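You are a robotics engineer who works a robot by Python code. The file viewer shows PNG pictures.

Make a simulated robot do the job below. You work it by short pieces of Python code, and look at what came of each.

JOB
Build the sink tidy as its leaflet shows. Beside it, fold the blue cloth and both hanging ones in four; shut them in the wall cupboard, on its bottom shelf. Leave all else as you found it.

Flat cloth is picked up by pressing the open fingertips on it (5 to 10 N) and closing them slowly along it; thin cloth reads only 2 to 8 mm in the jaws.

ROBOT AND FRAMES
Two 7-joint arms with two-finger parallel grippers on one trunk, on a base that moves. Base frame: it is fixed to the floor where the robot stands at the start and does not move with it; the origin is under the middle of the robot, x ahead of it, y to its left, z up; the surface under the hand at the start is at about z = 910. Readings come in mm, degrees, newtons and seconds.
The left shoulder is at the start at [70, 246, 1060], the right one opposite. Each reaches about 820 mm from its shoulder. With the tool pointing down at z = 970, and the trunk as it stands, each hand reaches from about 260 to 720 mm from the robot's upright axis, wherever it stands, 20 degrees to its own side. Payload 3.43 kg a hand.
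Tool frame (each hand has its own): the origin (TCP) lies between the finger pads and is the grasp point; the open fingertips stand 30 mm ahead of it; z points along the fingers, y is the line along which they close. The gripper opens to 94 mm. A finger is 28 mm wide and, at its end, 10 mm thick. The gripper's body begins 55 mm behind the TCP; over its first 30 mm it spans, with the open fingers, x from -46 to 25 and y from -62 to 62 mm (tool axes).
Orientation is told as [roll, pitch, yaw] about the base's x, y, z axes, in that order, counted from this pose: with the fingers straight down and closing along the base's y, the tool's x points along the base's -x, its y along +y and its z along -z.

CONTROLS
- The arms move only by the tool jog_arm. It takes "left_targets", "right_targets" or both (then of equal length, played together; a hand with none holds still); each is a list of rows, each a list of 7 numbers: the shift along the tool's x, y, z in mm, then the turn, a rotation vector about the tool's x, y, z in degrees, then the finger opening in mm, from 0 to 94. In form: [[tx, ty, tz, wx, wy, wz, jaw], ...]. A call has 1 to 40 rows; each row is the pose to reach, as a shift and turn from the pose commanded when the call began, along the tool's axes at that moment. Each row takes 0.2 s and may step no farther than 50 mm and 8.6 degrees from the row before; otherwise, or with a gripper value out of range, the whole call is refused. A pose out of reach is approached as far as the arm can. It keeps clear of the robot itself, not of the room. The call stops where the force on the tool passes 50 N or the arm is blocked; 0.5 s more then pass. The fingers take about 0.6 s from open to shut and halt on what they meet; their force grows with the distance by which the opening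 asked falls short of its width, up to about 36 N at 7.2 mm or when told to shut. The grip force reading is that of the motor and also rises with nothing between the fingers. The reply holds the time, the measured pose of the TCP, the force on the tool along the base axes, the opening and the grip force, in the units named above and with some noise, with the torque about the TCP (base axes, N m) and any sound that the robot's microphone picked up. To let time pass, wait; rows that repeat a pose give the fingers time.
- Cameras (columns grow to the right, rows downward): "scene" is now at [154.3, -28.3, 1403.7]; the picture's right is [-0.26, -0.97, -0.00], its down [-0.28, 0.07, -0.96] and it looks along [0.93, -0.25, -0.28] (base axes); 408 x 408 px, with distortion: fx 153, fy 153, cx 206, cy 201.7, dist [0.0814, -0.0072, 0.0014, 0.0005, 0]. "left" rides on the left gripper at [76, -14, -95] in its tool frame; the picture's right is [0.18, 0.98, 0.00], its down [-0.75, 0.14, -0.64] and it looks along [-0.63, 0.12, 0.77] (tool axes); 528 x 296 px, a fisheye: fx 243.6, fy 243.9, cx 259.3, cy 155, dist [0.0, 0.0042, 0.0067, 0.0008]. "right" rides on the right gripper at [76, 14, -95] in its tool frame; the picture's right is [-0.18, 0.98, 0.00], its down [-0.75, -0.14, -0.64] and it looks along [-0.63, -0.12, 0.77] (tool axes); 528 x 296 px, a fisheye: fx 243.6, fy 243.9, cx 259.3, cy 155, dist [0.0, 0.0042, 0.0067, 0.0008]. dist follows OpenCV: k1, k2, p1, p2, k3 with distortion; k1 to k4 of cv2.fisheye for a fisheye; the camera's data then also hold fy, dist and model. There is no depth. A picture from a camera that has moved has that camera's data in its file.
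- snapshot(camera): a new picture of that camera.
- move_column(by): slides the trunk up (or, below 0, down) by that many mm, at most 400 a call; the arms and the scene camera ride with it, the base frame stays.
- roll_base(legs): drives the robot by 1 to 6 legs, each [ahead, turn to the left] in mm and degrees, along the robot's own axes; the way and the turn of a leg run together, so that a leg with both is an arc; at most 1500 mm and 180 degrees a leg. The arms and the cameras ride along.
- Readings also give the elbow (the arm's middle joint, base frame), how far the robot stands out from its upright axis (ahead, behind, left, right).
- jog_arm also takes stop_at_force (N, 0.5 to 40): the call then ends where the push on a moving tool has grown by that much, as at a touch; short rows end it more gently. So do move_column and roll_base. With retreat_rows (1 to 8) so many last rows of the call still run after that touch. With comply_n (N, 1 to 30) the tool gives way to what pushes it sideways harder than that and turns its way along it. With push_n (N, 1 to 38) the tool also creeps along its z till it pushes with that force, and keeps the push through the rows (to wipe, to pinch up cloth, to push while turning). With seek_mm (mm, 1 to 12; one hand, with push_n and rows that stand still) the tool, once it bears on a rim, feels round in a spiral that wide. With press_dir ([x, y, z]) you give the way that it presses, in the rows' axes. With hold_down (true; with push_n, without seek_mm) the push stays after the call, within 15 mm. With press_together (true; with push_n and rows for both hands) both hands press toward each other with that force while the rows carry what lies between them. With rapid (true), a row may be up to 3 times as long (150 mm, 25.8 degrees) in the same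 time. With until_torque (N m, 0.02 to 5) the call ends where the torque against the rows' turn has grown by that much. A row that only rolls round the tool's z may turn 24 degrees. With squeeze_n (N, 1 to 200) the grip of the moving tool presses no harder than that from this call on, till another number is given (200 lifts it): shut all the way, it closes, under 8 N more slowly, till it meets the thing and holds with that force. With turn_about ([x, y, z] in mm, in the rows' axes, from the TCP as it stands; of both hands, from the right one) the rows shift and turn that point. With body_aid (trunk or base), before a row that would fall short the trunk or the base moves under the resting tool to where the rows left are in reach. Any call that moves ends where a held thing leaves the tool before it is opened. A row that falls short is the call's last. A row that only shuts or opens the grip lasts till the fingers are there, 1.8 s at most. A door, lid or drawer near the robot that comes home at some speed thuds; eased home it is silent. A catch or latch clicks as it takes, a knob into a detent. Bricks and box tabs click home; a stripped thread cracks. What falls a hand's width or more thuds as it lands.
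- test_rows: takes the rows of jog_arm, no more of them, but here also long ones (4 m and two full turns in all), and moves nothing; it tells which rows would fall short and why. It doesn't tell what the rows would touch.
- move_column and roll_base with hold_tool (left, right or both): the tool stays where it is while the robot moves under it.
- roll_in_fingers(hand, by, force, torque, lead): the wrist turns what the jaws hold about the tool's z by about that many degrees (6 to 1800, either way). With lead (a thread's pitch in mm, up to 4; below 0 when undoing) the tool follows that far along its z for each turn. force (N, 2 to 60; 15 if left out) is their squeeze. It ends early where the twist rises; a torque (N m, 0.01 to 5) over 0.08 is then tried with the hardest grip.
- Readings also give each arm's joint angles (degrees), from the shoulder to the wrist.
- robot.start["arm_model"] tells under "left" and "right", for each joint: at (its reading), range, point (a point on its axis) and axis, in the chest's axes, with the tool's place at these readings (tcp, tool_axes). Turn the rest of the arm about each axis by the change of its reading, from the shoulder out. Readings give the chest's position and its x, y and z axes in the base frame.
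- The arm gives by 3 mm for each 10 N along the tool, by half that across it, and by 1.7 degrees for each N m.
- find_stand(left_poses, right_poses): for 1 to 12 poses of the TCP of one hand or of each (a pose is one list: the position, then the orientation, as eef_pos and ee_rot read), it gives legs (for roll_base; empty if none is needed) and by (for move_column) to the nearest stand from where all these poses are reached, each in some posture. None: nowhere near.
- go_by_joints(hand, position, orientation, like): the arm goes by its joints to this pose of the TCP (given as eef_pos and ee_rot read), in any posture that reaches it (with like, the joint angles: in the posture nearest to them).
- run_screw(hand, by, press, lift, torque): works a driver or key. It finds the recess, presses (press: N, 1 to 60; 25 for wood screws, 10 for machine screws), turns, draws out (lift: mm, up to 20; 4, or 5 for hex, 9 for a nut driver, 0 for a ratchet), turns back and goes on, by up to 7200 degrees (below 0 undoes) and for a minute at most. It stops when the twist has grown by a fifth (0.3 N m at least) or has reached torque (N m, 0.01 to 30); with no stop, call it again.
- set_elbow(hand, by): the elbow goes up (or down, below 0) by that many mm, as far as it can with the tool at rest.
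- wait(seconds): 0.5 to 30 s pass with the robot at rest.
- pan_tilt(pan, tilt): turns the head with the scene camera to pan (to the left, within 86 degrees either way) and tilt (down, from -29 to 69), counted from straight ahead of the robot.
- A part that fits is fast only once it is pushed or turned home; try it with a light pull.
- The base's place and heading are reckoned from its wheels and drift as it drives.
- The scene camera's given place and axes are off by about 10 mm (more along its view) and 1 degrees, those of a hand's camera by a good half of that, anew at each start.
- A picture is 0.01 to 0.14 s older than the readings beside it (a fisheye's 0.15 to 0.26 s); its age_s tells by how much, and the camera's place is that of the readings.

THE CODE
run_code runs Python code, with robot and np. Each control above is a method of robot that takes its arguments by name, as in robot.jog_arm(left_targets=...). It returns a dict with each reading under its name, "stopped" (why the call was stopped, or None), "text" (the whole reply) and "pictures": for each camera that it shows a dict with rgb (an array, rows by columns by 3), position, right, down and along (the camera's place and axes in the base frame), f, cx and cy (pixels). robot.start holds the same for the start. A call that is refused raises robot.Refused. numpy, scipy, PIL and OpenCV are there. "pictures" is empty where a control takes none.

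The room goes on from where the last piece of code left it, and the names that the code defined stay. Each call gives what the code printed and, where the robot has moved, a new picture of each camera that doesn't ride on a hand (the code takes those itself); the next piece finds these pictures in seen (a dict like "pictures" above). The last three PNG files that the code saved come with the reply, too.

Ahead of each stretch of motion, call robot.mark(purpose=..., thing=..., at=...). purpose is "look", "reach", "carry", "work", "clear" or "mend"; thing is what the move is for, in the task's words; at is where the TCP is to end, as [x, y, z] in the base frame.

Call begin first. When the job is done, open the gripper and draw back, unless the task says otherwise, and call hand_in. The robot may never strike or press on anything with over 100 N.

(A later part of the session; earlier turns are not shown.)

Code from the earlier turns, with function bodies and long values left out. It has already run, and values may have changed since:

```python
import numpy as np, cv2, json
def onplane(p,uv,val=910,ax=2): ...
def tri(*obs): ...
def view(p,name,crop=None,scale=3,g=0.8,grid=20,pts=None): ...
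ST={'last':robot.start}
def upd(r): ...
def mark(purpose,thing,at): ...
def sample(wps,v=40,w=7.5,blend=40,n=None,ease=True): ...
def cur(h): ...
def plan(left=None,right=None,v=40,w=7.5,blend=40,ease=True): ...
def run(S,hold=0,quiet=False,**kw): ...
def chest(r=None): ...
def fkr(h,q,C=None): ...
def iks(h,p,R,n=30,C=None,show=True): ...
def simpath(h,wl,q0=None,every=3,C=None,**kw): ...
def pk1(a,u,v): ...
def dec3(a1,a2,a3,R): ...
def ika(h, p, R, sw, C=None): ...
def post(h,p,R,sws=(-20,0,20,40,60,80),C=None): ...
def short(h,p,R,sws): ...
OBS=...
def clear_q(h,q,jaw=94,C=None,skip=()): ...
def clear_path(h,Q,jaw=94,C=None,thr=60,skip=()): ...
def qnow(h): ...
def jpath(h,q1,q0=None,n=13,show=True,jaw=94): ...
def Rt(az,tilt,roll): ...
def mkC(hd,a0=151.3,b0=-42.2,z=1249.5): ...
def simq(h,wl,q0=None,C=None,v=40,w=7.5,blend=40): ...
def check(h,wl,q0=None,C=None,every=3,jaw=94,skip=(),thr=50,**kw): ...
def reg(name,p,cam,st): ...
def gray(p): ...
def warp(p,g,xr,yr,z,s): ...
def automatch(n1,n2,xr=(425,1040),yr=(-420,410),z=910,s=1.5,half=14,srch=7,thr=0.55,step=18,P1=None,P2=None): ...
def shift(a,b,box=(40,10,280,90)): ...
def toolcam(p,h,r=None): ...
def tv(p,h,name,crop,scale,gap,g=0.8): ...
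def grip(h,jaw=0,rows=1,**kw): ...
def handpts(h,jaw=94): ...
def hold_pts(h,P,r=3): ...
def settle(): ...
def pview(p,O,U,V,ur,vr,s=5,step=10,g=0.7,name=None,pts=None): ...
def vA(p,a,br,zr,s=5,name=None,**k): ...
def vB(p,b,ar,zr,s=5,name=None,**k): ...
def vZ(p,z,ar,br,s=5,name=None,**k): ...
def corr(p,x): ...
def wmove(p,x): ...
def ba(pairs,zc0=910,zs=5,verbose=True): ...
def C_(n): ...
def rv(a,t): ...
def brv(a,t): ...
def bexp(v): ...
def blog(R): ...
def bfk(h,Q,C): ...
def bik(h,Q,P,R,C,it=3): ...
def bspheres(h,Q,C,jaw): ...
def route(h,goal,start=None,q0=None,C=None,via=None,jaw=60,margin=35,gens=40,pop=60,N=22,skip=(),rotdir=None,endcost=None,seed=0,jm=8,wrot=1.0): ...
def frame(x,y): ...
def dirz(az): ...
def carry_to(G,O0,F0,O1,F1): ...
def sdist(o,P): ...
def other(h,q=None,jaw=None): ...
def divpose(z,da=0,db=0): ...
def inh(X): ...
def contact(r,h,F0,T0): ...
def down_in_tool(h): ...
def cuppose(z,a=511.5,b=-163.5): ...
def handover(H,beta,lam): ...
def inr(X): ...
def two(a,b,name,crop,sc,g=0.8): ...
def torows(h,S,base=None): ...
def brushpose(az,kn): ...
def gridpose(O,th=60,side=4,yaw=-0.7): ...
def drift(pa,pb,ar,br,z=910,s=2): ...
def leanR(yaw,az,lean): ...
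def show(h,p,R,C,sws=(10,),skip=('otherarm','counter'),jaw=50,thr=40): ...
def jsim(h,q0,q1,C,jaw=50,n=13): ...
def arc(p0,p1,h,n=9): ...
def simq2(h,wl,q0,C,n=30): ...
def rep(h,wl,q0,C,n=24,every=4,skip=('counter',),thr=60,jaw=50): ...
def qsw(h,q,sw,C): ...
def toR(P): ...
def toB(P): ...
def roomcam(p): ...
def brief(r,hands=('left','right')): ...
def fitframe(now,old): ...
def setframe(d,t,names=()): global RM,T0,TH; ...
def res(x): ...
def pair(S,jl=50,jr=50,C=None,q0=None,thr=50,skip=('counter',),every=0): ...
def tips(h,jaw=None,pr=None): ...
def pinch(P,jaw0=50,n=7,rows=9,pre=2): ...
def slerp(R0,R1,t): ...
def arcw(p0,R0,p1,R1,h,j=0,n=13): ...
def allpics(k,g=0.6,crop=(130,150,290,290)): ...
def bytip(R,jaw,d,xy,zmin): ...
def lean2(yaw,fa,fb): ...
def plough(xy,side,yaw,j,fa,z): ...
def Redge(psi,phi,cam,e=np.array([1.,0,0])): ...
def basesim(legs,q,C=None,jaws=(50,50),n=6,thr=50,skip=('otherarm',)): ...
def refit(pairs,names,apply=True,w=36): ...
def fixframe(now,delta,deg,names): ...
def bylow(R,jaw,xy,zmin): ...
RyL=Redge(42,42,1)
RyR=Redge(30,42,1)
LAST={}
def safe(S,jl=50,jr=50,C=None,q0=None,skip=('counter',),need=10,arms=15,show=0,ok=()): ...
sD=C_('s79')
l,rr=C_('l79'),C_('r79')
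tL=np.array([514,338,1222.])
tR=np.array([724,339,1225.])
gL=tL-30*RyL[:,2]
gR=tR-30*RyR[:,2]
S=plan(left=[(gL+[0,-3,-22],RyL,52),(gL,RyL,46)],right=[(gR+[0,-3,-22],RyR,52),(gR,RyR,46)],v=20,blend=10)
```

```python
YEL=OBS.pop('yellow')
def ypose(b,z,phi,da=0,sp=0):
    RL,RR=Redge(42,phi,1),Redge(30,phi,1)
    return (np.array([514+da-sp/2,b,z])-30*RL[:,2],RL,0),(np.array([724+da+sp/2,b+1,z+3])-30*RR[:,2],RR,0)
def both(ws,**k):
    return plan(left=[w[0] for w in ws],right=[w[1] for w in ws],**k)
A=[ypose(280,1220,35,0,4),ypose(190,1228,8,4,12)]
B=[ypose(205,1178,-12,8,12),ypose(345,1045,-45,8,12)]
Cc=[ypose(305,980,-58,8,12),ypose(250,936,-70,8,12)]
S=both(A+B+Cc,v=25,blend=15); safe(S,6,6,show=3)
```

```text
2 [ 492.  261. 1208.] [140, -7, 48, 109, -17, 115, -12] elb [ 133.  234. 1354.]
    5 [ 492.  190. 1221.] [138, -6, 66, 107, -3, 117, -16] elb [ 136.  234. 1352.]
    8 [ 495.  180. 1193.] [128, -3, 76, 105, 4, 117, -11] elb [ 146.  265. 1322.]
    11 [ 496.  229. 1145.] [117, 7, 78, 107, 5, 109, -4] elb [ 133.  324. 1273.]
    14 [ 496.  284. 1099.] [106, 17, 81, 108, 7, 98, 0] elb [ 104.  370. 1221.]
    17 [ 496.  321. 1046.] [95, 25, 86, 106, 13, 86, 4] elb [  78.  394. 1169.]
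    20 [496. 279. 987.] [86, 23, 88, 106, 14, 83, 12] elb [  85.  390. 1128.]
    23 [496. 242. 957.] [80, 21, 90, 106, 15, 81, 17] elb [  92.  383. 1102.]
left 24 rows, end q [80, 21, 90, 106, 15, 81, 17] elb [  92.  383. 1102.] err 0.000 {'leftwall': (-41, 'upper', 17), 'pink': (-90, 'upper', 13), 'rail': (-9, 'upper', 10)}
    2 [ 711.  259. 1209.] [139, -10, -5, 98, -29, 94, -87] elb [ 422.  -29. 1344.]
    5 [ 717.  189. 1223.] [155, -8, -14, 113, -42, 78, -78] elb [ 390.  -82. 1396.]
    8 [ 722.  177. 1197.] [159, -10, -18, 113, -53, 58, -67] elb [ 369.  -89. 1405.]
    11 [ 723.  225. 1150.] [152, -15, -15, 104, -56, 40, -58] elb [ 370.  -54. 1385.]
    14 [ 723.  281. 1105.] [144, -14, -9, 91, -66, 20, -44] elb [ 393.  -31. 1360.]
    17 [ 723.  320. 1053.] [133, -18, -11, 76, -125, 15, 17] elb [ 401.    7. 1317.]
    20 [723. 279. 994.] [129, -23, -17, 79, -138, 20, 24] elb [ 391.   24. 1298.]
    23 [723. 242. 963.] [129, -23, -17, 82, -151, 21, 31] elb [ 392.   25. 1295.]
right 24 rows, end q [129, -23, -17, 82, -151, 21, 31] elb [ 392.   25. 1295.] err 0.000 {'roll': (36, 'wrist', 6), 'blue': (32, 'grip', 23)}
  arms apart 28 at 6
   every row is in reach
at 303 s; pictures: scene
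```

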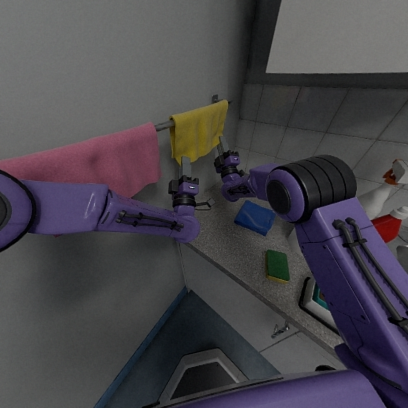

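```python
def ypose(b,z,phi,da=0,sp=0,phr=None):
    RL,RR=Redge(42,phi,1),Redge(30,phi if phr is None else phr,1)
    return (np.array([514+da-sp/2,b,z])-30*RL[:,2],RL,0),(np.array([724+da+sp/2,b+1,z+3])-30*RR[:,2],RR,0)
def both(ws,start=None,v=25,blend=15,**k):
    if start is None: return plan(left=[w[0] for w in ws],right=[w[1] for w in ws],v=v,blend=blend,**k)
    W={h:[start[i]]+[w[i] for w in ws] for i,h in enumerate(('left','right'))}
    N=max(len(sample(x,v,7.5,blend)) for x in W.values()); return {h:sample(x,v,7.5,blend,n=N) for h,x in W.items()}
def raised(h,q,C=None,lo=5):
    C=C or chest()
    for sw in range(lo,100,2):
        x=qsw(h,q,sw,C)
        if x is not None and np.abs(x-q).max()<100 and x[1]>-20 and x[0]<167: print('  raised',h,sw,np.round(x).astype(int).tolist(),np.round(fkr(h,x,C)[2][3])); return x
A=[ypose(280,1220,32,0,4),ypose(190,1228,-8,4,12,0)]
B=[ypose(205,1178,-18,8,12,-15),ypose(345,1045,-30,8,12,-38)]
Cc=[ypose(305,985,-36,8,12,-45),ypose(250,945,-40,8,12,-50)]
safe(both(A),6,6,show=3); q=dict(LAST); q['left']=raised('left',q['left'])
safe(both(B,A[-1]),6,6,q0=q,show=3); q=dict(LAST)
safe(both(Cc,B[-1]),6,6,q0=q,show=3)
q['left']=raised('left',q['left'])
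safe(both(Cc,B[-1]),6,6,q0=q,show=3)
```

```text
2 [ 492.  265. 1209.] [139, -5, 49, 109, -16, 114, -12] elb [ 130.  241. 1353.]
    5 [ 492.  215. 1220.] [136, -2, 65, 108, -2, 114, -14] elb [ 127.  253. 1349.]
    8 [ 492.  173. 1230.] [133, -2, 78, 104, 8, 116, -14] elb [ 134.  257. 1339.]
left 10 rows, end q [132, -3, 79, 103, 9, 116, -14] elb [ 136.  258. 1338.] err 0.000 {'pink': (9, 'upper', 9), 'rail': (26, 'upper', 9)}
    2 [ 711.  270. 1209.] [138, -9, -4, 96, -28, 92, -87] elb [ 424.  -27. 1341.]
    5 [ 715.  216. 1219.] [151, -8, -10, 109, -38, 78, -80] elb [ 398.  -70. 1386.]
    8 [ 719.  170. 1230.] [162, -7, -16, 114, -51, 62, -70] elb [ 371. -109. 1414.]
right 10 rows, end q [163, -7, -17, 114, -53, 60, -69] elb [ 368. -114. 1416.] err 0.000 {}
  arms apart 23 at 7
   every row is in reach
  raised left 5 [166, -15, 60, 103, 53, 79, 17] [  83.  119. 1409.]
    2 [ 496.  191. 1179.] [158, -13, 58, 105, 52, 76, 26] elb [ 100.  154. 1400.]
    5 [ 496.  241. 1133.] [151, -10, 51, 108, 45, 71, 34] elb [ 111.  190. 1387.]
    8 [ 496.  292. 1087.] [144, -6, 45, 108, 37, 66, 42] elb [ 120.  227. 1368.]
    11 [ 496.  326. 1056.] [139, -3, 41, 107, 32, 62, 46] elb [ 124.  253. 1351.]
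left 12 rows, end q [139, -3, 41, 107, 32, 62, 46] elb [ 124.  253. 1351.] err 0.000 {'pink': (14, 'upper', 11), 'rail': (31, 'upper', 11)}
    2 [ 723.  188. 1182.] [159, -10, -16, 110, -58, 46, -62] elb [ 368.  -87. 1405.]
    5 [ 723.  240. 1138.] [150, -14, -14, 101, -55, 36, -58] elb [ 376.  -48. 1380.]
    8 [ 723.  291. 1093.] [142, -15, -10, 90, -58, 23, -50] elb [ 394.  -20. 1350.]
    11 [ 723.  326. 1064.] [135, -10, -2, 80, -68, 8, -42] elb [ 426.  -17. 1329.]
right 12 rows, end q [135, -10, -2, 80, -68, 8, -42] elb [ 426.  -17. 1329.] err 0.000 {}
  arms apart 26 at 0
    2 [ 496.  296. 1012.] [134, -6, 42, 107, 31, 65, 51] elb [ 145.  253. 1332.]
    5 [496. 250. 971.] [130, -11, 45, 106, 30, 69, 55] elb [ 170.  241. 1310.]
left 8 rows, end q [128, -13, 45, 106, 30, 70, 57] elb [ 178.  235. 1303.] err 0.000 {'pink': (14, 'upper', 1), 'rail': (31, 'upper', 1)}
    2 [ 723.  297. 1020.] [133, -14, -7, 84, -65, 12, -45] elb [ 416.   -4. 1321.]
    5 [723. 251. 980.] [132, -18, -14, 91, -61, 19, -51] elb [ 403.    8. 1314.]
right 8 rows, end q [132, -19, -15, 94, -59, 21, -54] elb [ 400.   11. 1311.] err 0.000 {'blue': (14, 'grip', 7)}
  arms apart 59 at 7
  raised left 5 [148, -16, 33, 107, 41, 50, 62] [ 137.  183. 1369.]
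    2 [ 496.  296. 1012.] [144, -18, 35, 107, 39, 52, 66] elb [ 156.  185. 1352.]
    5 [496. 250. 971.] [140, -23, 38, 106, 40, 56, 69] elb [ 176.  175. 1332.]
left 8 rows, end q [137, -23, 40, 106, 39, 59, 68] elb [ 182.  180. 1324.] err 0.000 {}
    2 [ 723.  297. 1020.] [133, -14, -7, 84, -65, 12, -45] elb [ 416.   -4. 1321.]
    5 [723. 251. 980.] [132, -18, -14, 91, -61, 19, -51] elb [ 403.    8. 1314.]
right 8 rows, end q [132, -19, -15, 94, -59, 21, -54] elb [ 400.   11. 1311.] err 0.000 {'blue': (14, 'grip', 7)}
  arms apart 59 at 7
at 303 s; pictures: scene
```

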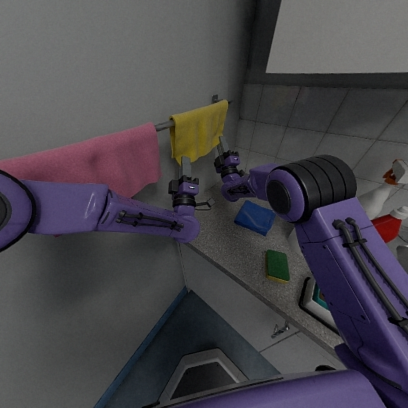

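```python
import inspect
print(A); print(B); print(Cc)
brief() if False else None
```

```text
[((array([ 491.9,  261.1, 1208.2]), array([[ 0.7,  0. ,  0.7],
       [-0.6,  0.5,  0.6],
       [-0.4, -0.8,  0.4]]), 0), (array([ 711. ,  259. , 1209.2]), array([[ 0.9,  0. ,  0.5],
       [-0.4,  0.5,  0.7],
       [-0.3, -0.8,  0.5]]), 0)), ((array([ 491.9,  167.9, 1231.1]), array([[ 0.7,  0. ,  0.7],
       [-0.7, -0.1,  0.7],
       [ 0.1, -1. , -0.1]]), 0), (array([ 719.,  165., 1231.]), array([[ 0.9,  0. ,  0.5],
       [-0.5,  0. ,  0.9],
       [ 0. , -1. ,  0. ]]), 0))]
[((array([ 495.9,  183.8, 1184.9]), array([[ 0.7,  0. ,  0.7],
       [-0.6, -0.3,  0.7],
       [ 0.2, -1. , -0.2]]), 0), (array([ 723. ,  180.9, 1187.7]), array([[ 0.9, -0. ,  0.5],
       [-0.5, -0.3,  0.8],
       [ 0.1, -1. , -0.2]]), 0)), ((array([ 495.9,  325.7, 1056.1]), array([[ 0.7,  0. ,  0.7],
       [-0.6, -0.5,  0.6],
       [ 0.3, -0.9, -0.4]]), 0), (array([ 723. ,  325.5, 1064. ]), array([[ 0.9,  0. ,  0.5],
       [-0.4, -0.6,  0.7],
       [ 0.3, -0.8, -0.5]]), 0))]
[((array([495.9, 287. , 998.1]), array([[ 0.7,  0. ,  0.7],
       [-0.5, -0.6,  0.6],
       [ 0.4, -0.8, -0.4]]), 0), (array([ 723. ,  287.6, 1006.4]), array([[ 0.9,  0. ,  0.5],
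       [-0.4, -0.7,  0.6],
       [ 0.4, -0.7, -0.6]]), 0)), ((array([495.9, 232.9, 959.3]), array([[ 0.7,  0. ,  0.7],
       [-0.5, -0.6,  0.6],
       [ 0.4, -0.8, -0.5]]), 0), (array([723. , 234.3, 967.9]), array([[ 0.9,  0. ,  0.5],
       [-0.3, -0.8,  0.6],
       [ 0.4, -0.6, -0.7]]), 0))]
at 303 s; pictures: none, as the robot has not moved
```

```python
allpics(82,crop=(60,100,330,370))
S=both(A); print(safe(S,ok=('pink',)))
print(OBS.keys())
```

```text
left 10 rows, end q [132, -3, 79, 103, 9, 116, -14] elb [ 136.  258. 1338.] err 0.000 {'pink': (9, 'upper', 9), 'rail': (26, 'upper', 9)}
right 10 rows, end q [163, -7, -17, 114, -53, 60, -69] elb [ 368. -114. 1416.] err 0.000 {}
  arms apart 23 at 7
   every row is in reach
True
dict_keys(['cupboard', 'handle', 'shelf', 'backwall', 'leftwall', 'counter', 'pink', 'rail', 'roll', 'redbottle', 'spray', 'tap', 'gsponge', 'tidy', 'trail', 'brush', 'blue'])
at 303 s; pictures: scene, a.png, b.png, c.png
```

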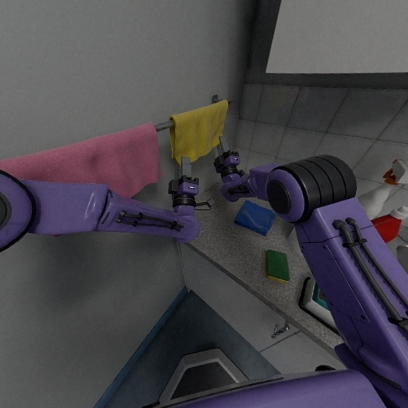

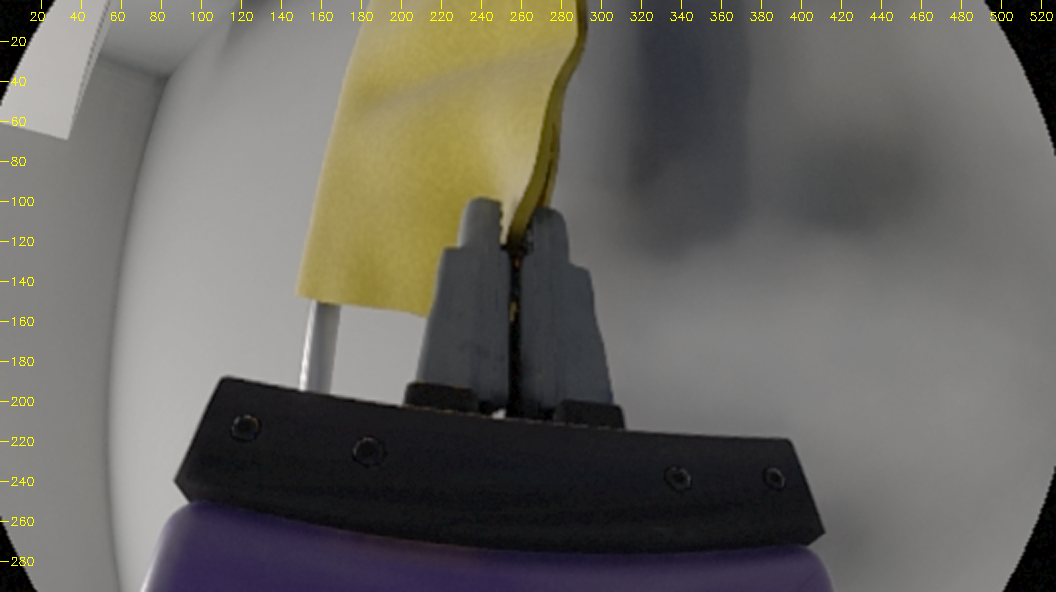

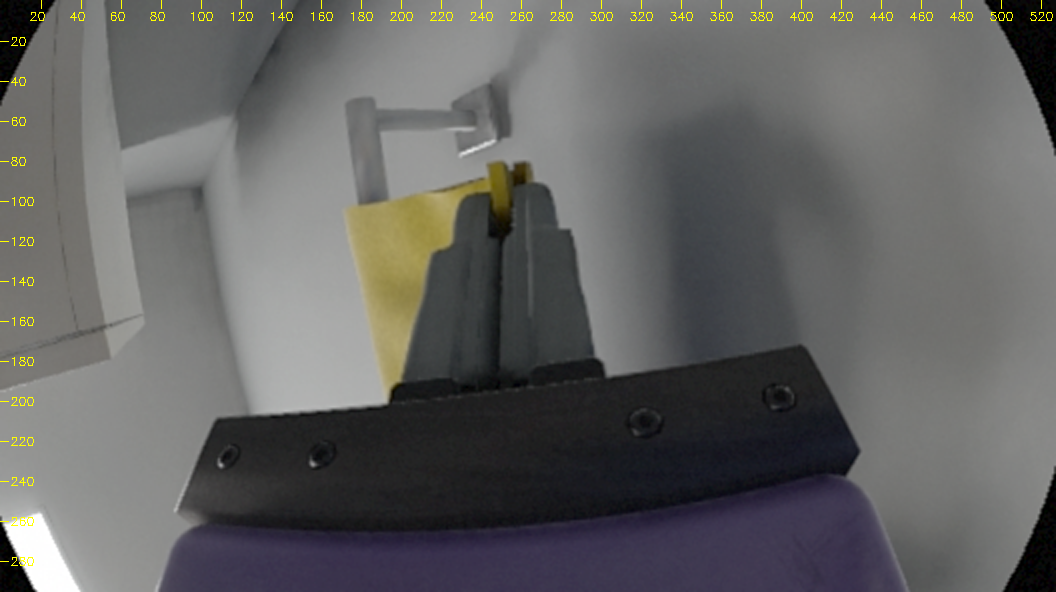

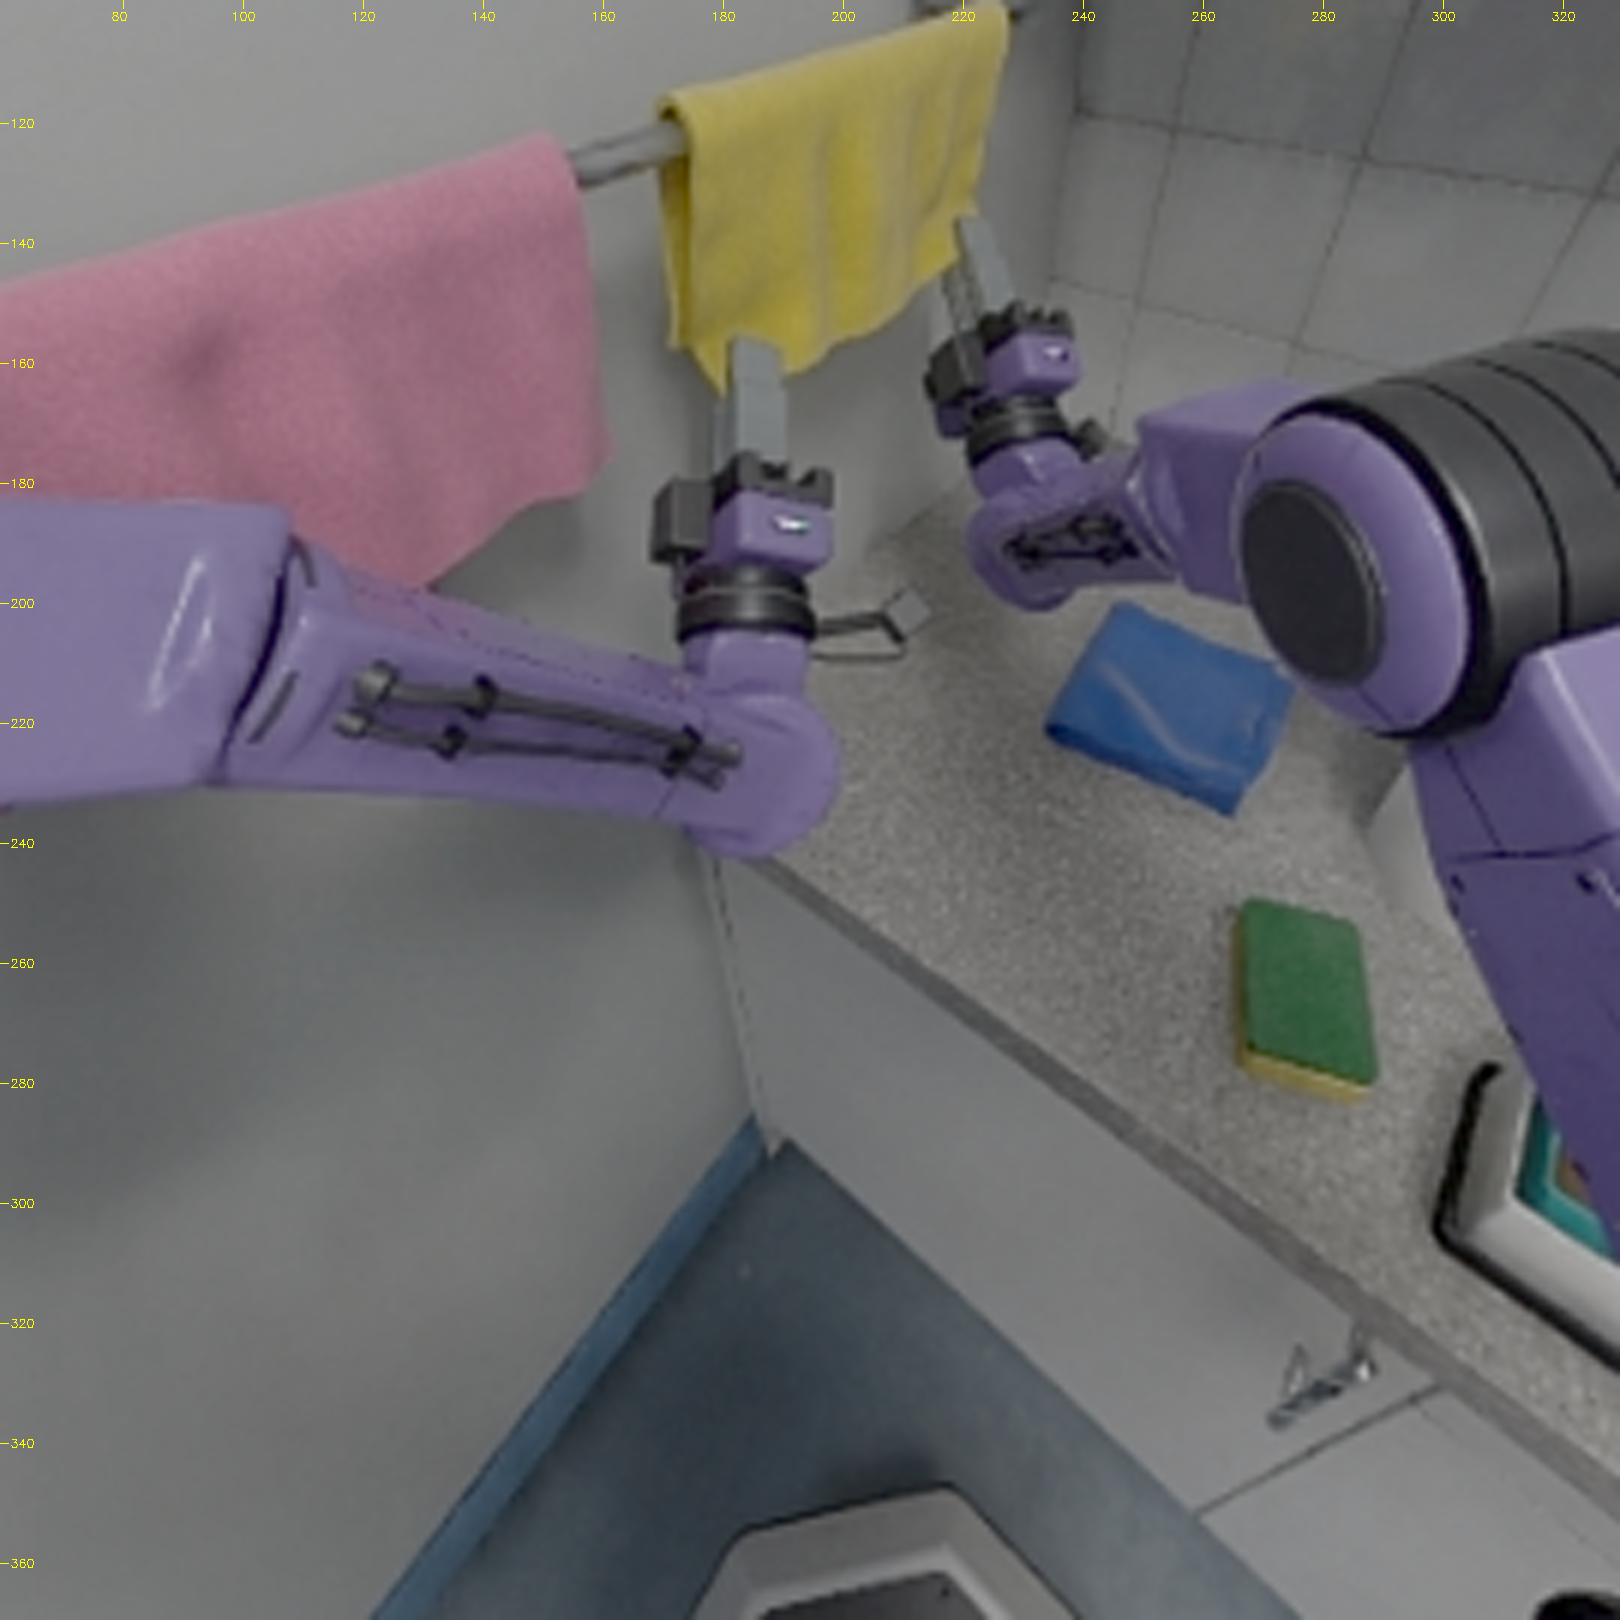

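```python
mark('carry','yellow cloth',A[-1][0][0])
r=run(both(A))
allpics(83,crop=(60,100,330,370))
```

```text
t 305.6 stopped: None
  left p [ 492.1  167.7 1231.9] rpy [-84.1   5.5 138.6] F [-3.3  2.2 -1.4] T [0.08, -0.25, -0.58] gap 6.9 gf 19.2 elb [ 136.  255. 1339.] q [133.  -3.  79. 103.  10. 116. -14.]
  right p [ 718.2  165.1 1230.6] rpy [-90.1   0.3 149.9] F [-3.4 -1.8  2.3] T [-0.18, 0.18, -0.29] gap 2.9 gf 36.0 elb [ 368. -114. 1416.] q [163.  -7. -17. 115. -53.  60. -69.]
  base [ 82.5 -90.9] hd 46.0 chest z 1148.6
at 311 s; pictures: scene, a.png, b.png, c.png
```

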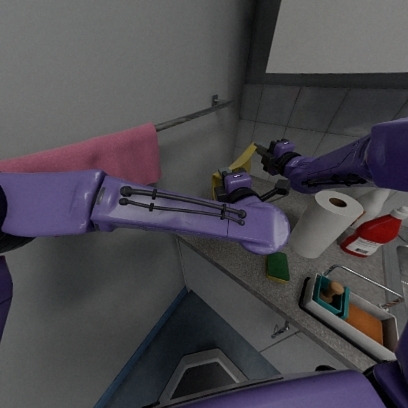

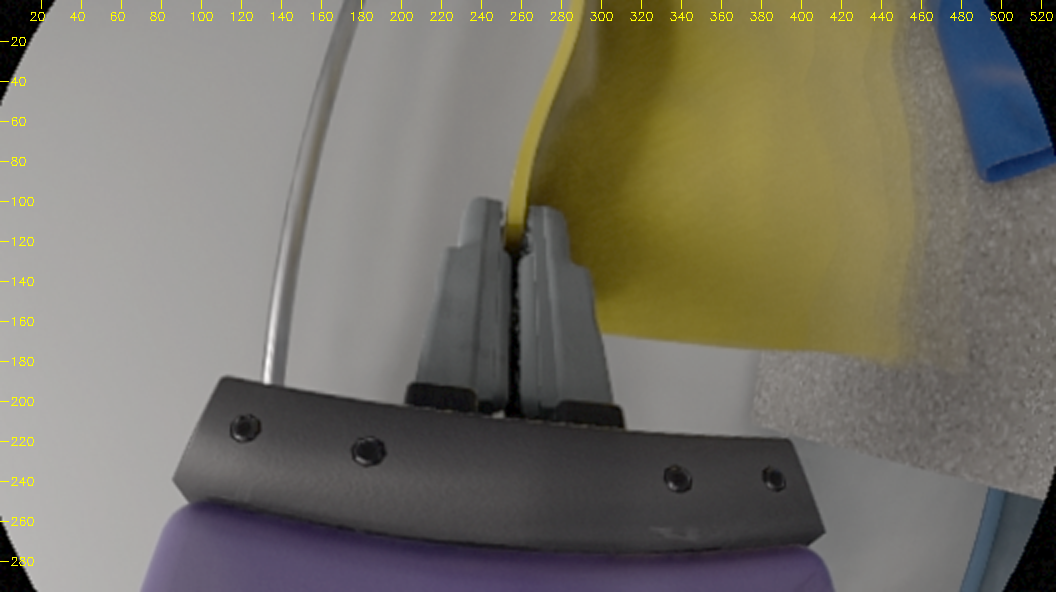

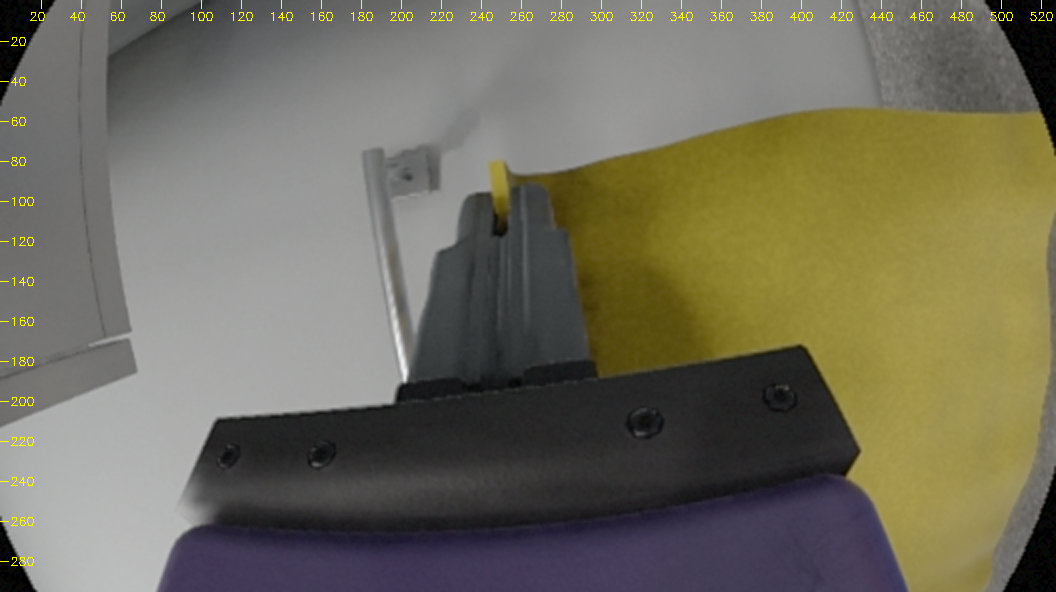

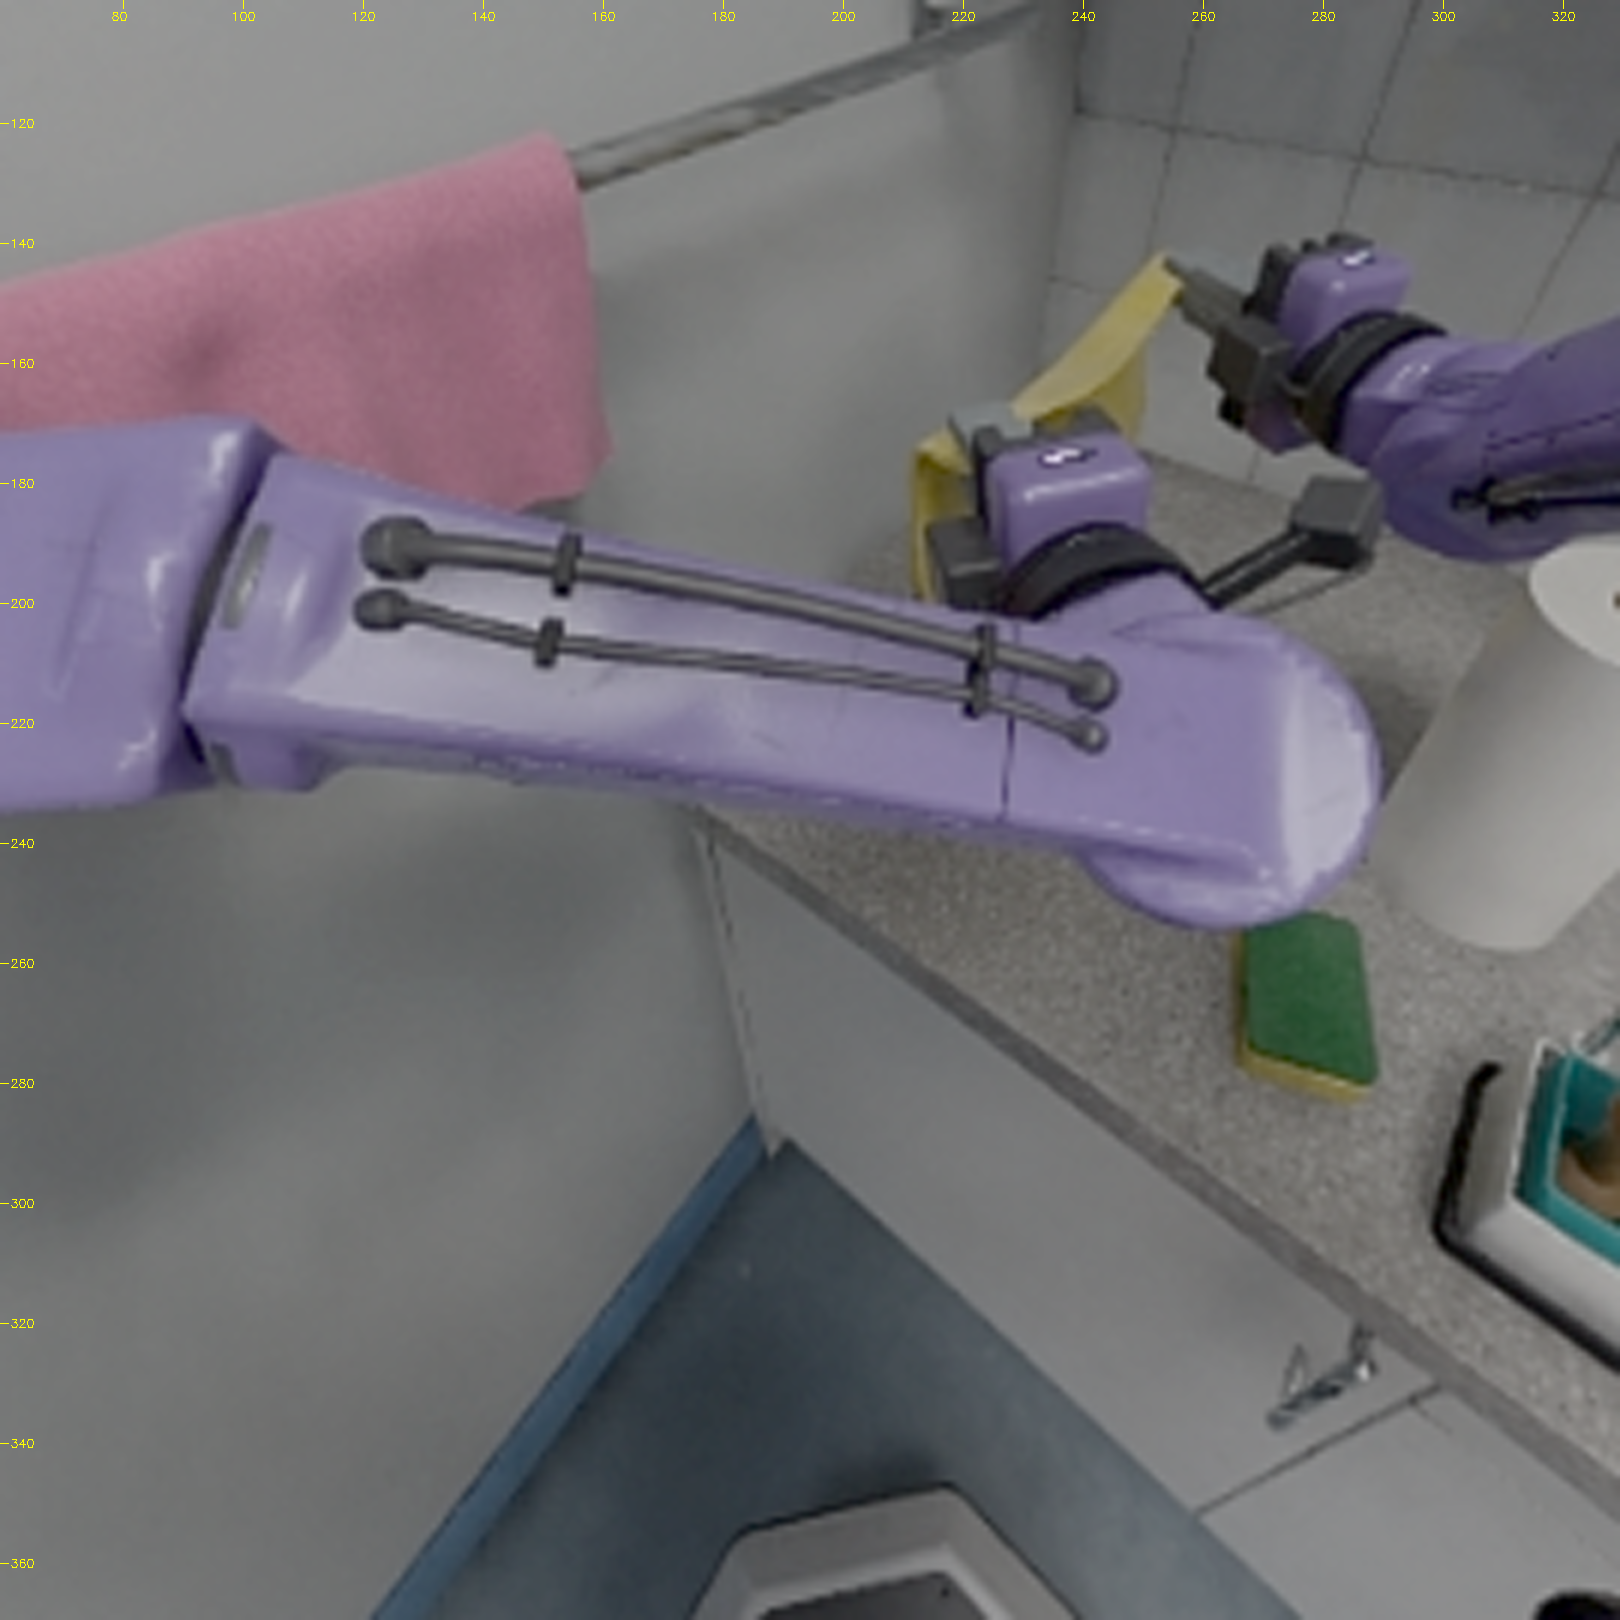

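```python
allpics(84,crop=(60,100,330,370))
```

```text
at 311 s; pictures: a.png, b.png, c.png
```

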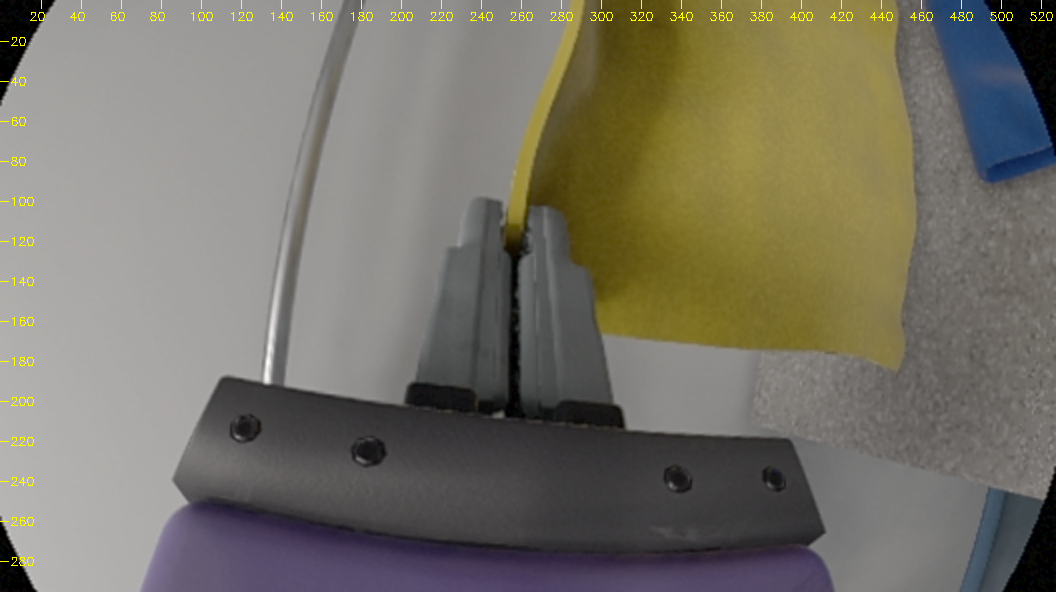

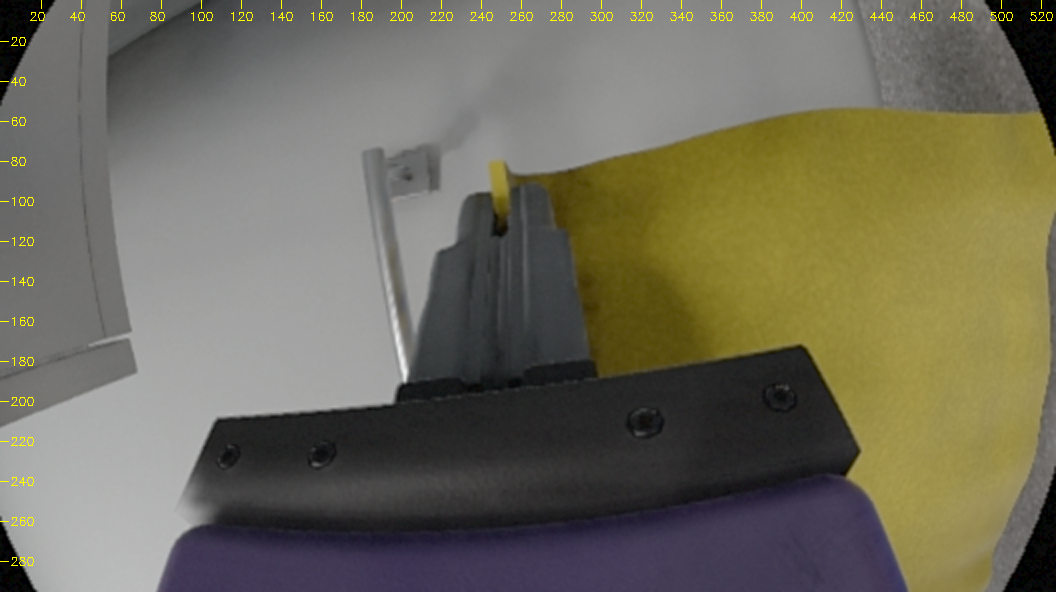

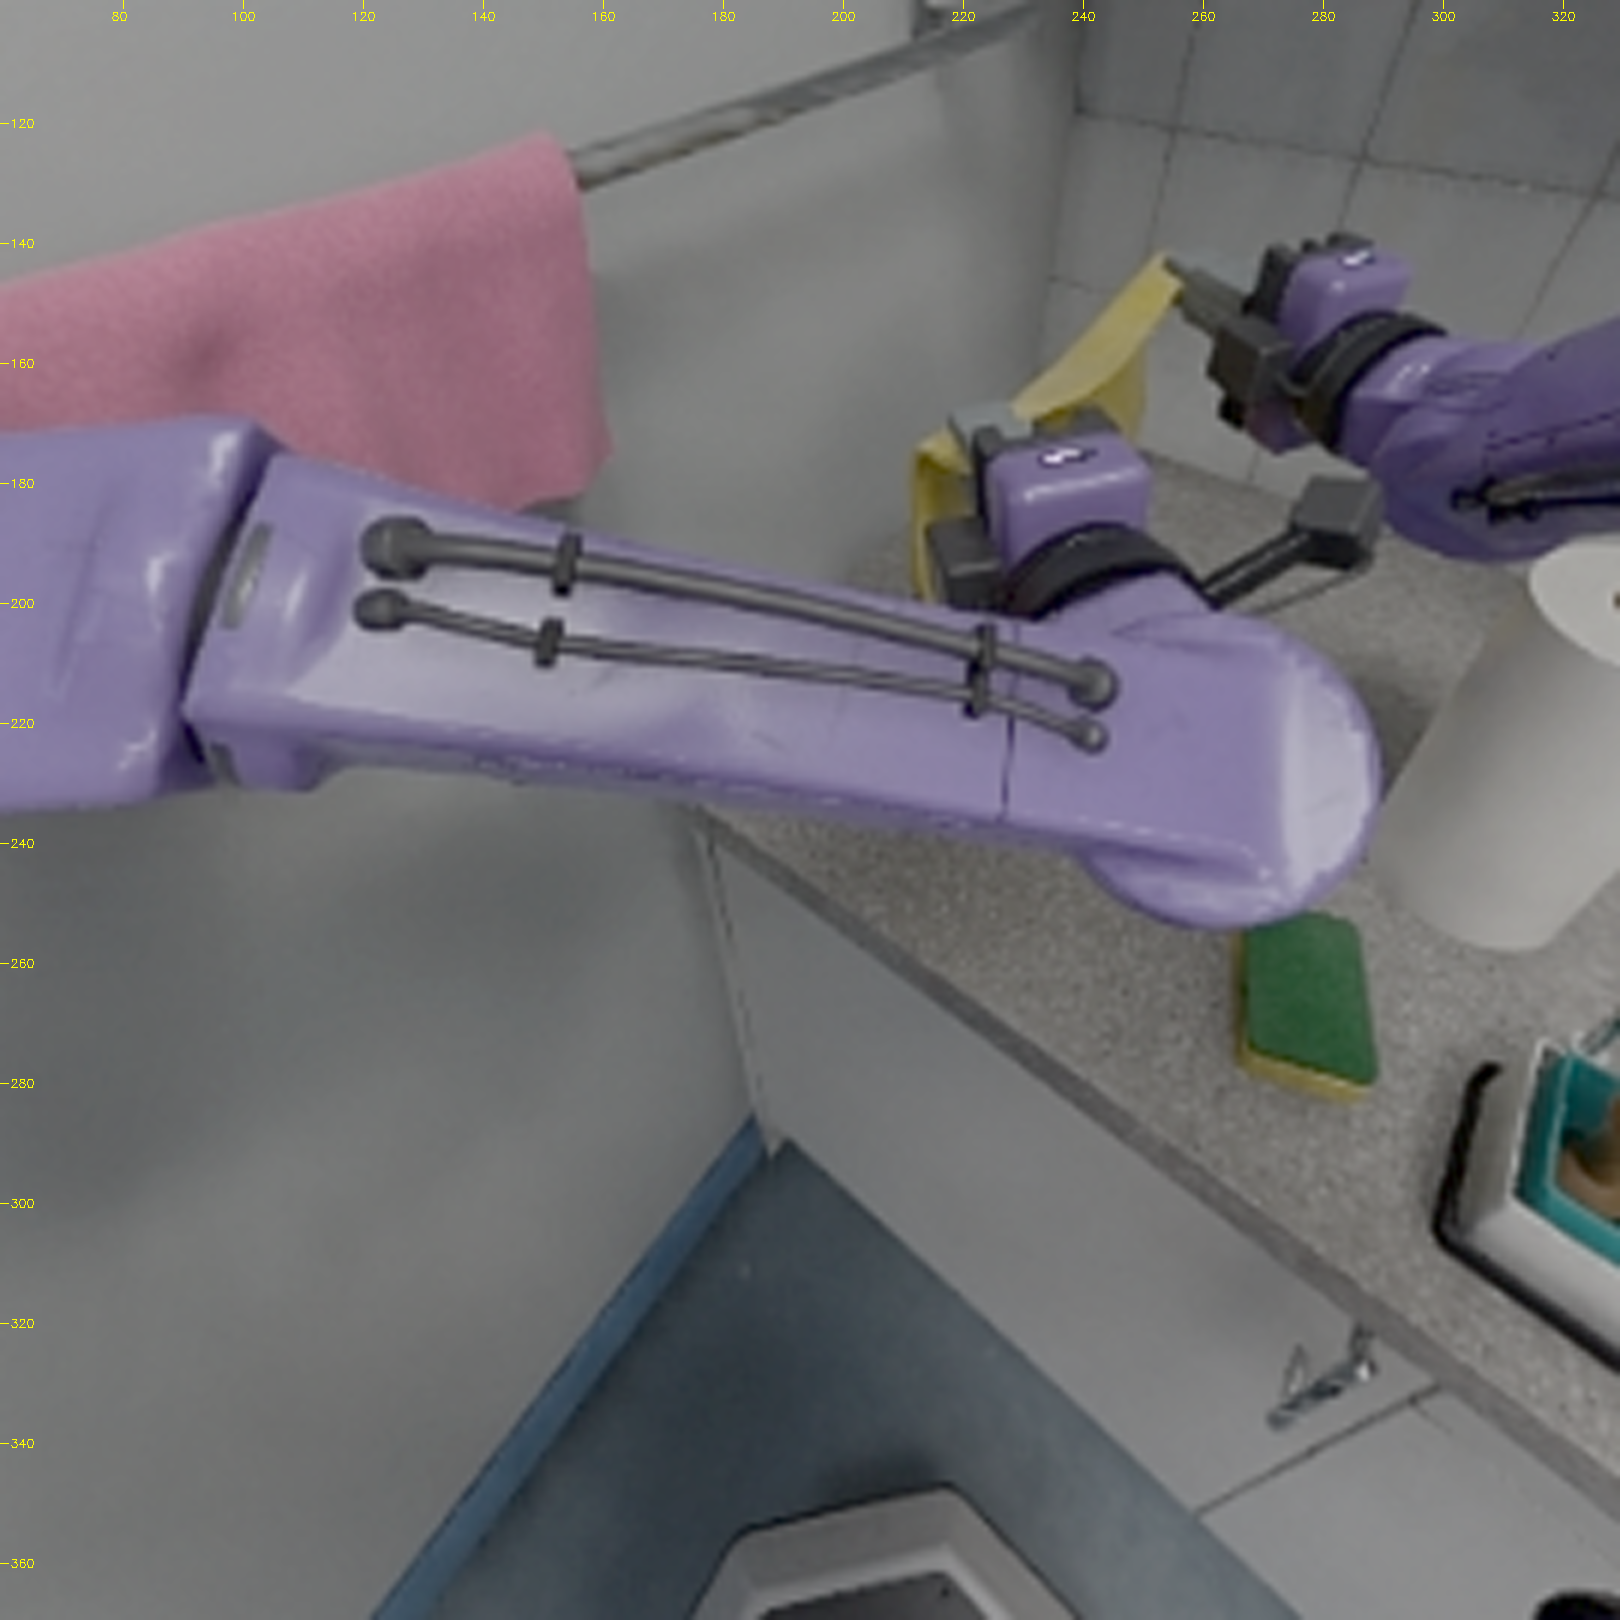

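```python
L,Rc=C_('l84'),C_('r84')
print(L['position'],Rc['position'])
eL=np.array([(448,184),(451,175),(451,155),(455,125),(457,100),(455,70),(450,45),(448,20),(448,2)],float)
eR=np.array([(526,75),(526,110),(523,135),(523,170),(519,210),(510,240),(498,268),(494,294)],float)
for b in (200,215,230,245):
    print(b); print(np.round(onplane(L,eL,b,1)[:,[0,2]]).tolist()); print(np.round(onplane(Rc,eR,b,1)[:,[0,2]]).tolist())
# side edges
print(onplane(L,np.array([(302,166),(350,171),(400,175),(425,177)],float),215,1))
print(onplane(Rc,np.array([(258,87),(300,81),(350,67),(410,53),(460,55),(518,56)],float),215,1))
print(onplane(L,np.array([(493,90),(526,81),(468,2)],float),925))
```

```text
[ 486.7   47.5 1260.9] [ 730.    45.4 1215.4]
200
[[490.0, 1000.0], [501.0, 995.0], [523.0, 1000.0], [559.0, 993.0], [591.0, 987.0], [631.0, 987.0], [664.0, 993.0], [707.0, 987.0], [746.0, 975.0]]
[[744.0, 980.0], [712.0, 985.0], [689.0, 991.0], [655.0, 988.0], [614.0, 985.0], [581.0, 991.0], [548.0, 999.0], [505.0, 989.0]]
215
[[491.0, 975.0], [502.0, 969.0], [527.0, 974.0], [566.0, 966.0], [602.0, 960.0], [645.0, 960.0], [682.0, 966.0], [729.0, 960.0], [772.0, 947.0]]
[[745.0, 957.0], [710.0, 963.0], [685.0, 969.0], [648.0, 966.0], [602.0, 963.0], [566.0, 969.0], [530.0, 978.0], [484.0, 967.0]]
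230
[[491.0, 949.0], [504.0, 943.0], [530.0, 948.0], [573.0, 940.0], [612.0, 933.0], [659.0, 933.0], [699.0, 940.0], [750.0, 933.0], [798.0, 919.0]]
[[746.0, 935.0], [708.0, 940.0], [681.0, 948.0], [641.0, 944.0], [591.0, 941.0], [552.0, 947.0], [513.0, 957.0], [462.0, 945.0]]
245
[[491.0, 923.0], [505.0, 917.0], [534.0, 923.0], [580.0, 914.0], [622.0, 906.0], [674.0, 906.0], [717.0, 914.0], [772.0, 906.0], [823.0, 891.0]]
[[747.0, 912.0], [706.0, 918.0], [677.0, 926.0], [634.0, 922.0], [580.0, 918.0], [537.0, 925.0], [495.0, 936.0], [440.0, 923.0]]
[[ 488.7  215.  1182. ]
 [ 490.   215.  1136.7]
 [ 492.9  215.  1072.7]
 [ 494.8  215.  1028.8]]
[[ 750.3  215.  1228.2]
 [ 750.1  215.  1198.8]
 [ 756.   215.  1161.4]
 [ 763.9  215.  1109.3]
 [ 762.2  215.  1056.2]
 [ 763.6  215.   968.1]]
[[619.9 172.5 925. ]
 [623.6 123.2 925. ]
 [773.  188.9 925. ]]
at 311 s; pictures: none, as the robot has not moved
```

```python
q1=raised('left',np.array(qnow('left')))
S=both(B); print(safe(S,q0={'left':q1,'right':qnow('right')},ok=('pink',)))
print('without raise'); print(safe(S,ok=('pink',)))
```

```text
raised left 5 [166, -15, 60, 103, 53, 80, 16] [  83.  119. 1409.]
left 12 rows, end q [139, -3, 41, 107, 32, 63, 46] elb [ 124.  254. 1351.] err 0.000 {'pink': (13, 'upper', 11), 'rail': (30, 'upper', 11)}
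right 12 rows, end q [135, -10, -2, 80, -67, 8, -42] elb [ 427.  -17. 1330.] err 0.000 {}
  arms apart 25 at 0
True
without raise
left 12 rows, end q [104, 20, 73, 107, 2, 92, 5] elb [  95.  379. 1209.] err 0.000 {'leftwall': (-26, 'upper', 11), 'pink': (-96, 'upper', 8), 'rail': (-11, 'upper', 4)}
right 12 rows, end q [135, -10, -2, 80, -67, 8, -42] elb [ 427.  -17. 1330.] err 0.000 {}
  arms apart 25 at 0
   every row is in reach
False
at 311 s; pictures: scene
```

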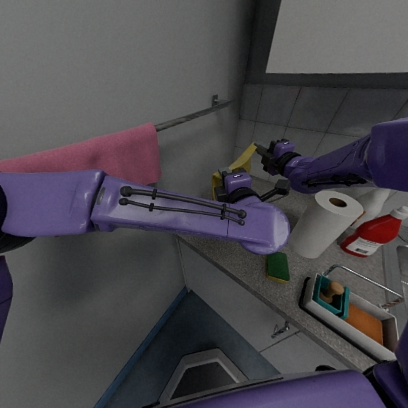

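```python
mark('work','yellow cloth',B[-1][0][0])
r=robot.set_elbow(hand='left',by=70); upd(r); brief(r,('left',))
S=both(B)
if safe(S,ok=('pink',)):
    r=run(S); allpics(85,crop=(60,100,330,370))
```

```text
t 312.8 stopped: None
  left p [ 492.3  168.2 1231.3] rpy [-84.2   5.4 138.6] F [-3.2  1.3 -0.9] T [0.03, -0.2, -0.47] gap 6.9 gf 19.7 elb [  94.  153. 1403.] q [159. -12.  64. 103.  44.  88.  11.]
  base [ 82.5 -90.9] hd 46.0 chest z 1148.3
left 12 rows, end q [133, 3, 47, 107, 26, 70, 37] elb [ 116.  291. 1330.] err 0.000 {'pink': (-24, 'upper', 11), 'rail': (-7, 'upper', 11)}
right 12 rows, end q [135, -10, -2, 80, -67, 8, -42] elb [ 427.  -17. 1330.] err 0.000 {}
  arms apart 25 at 0
   every row is in reach
at 314 s; pictures: scene
```

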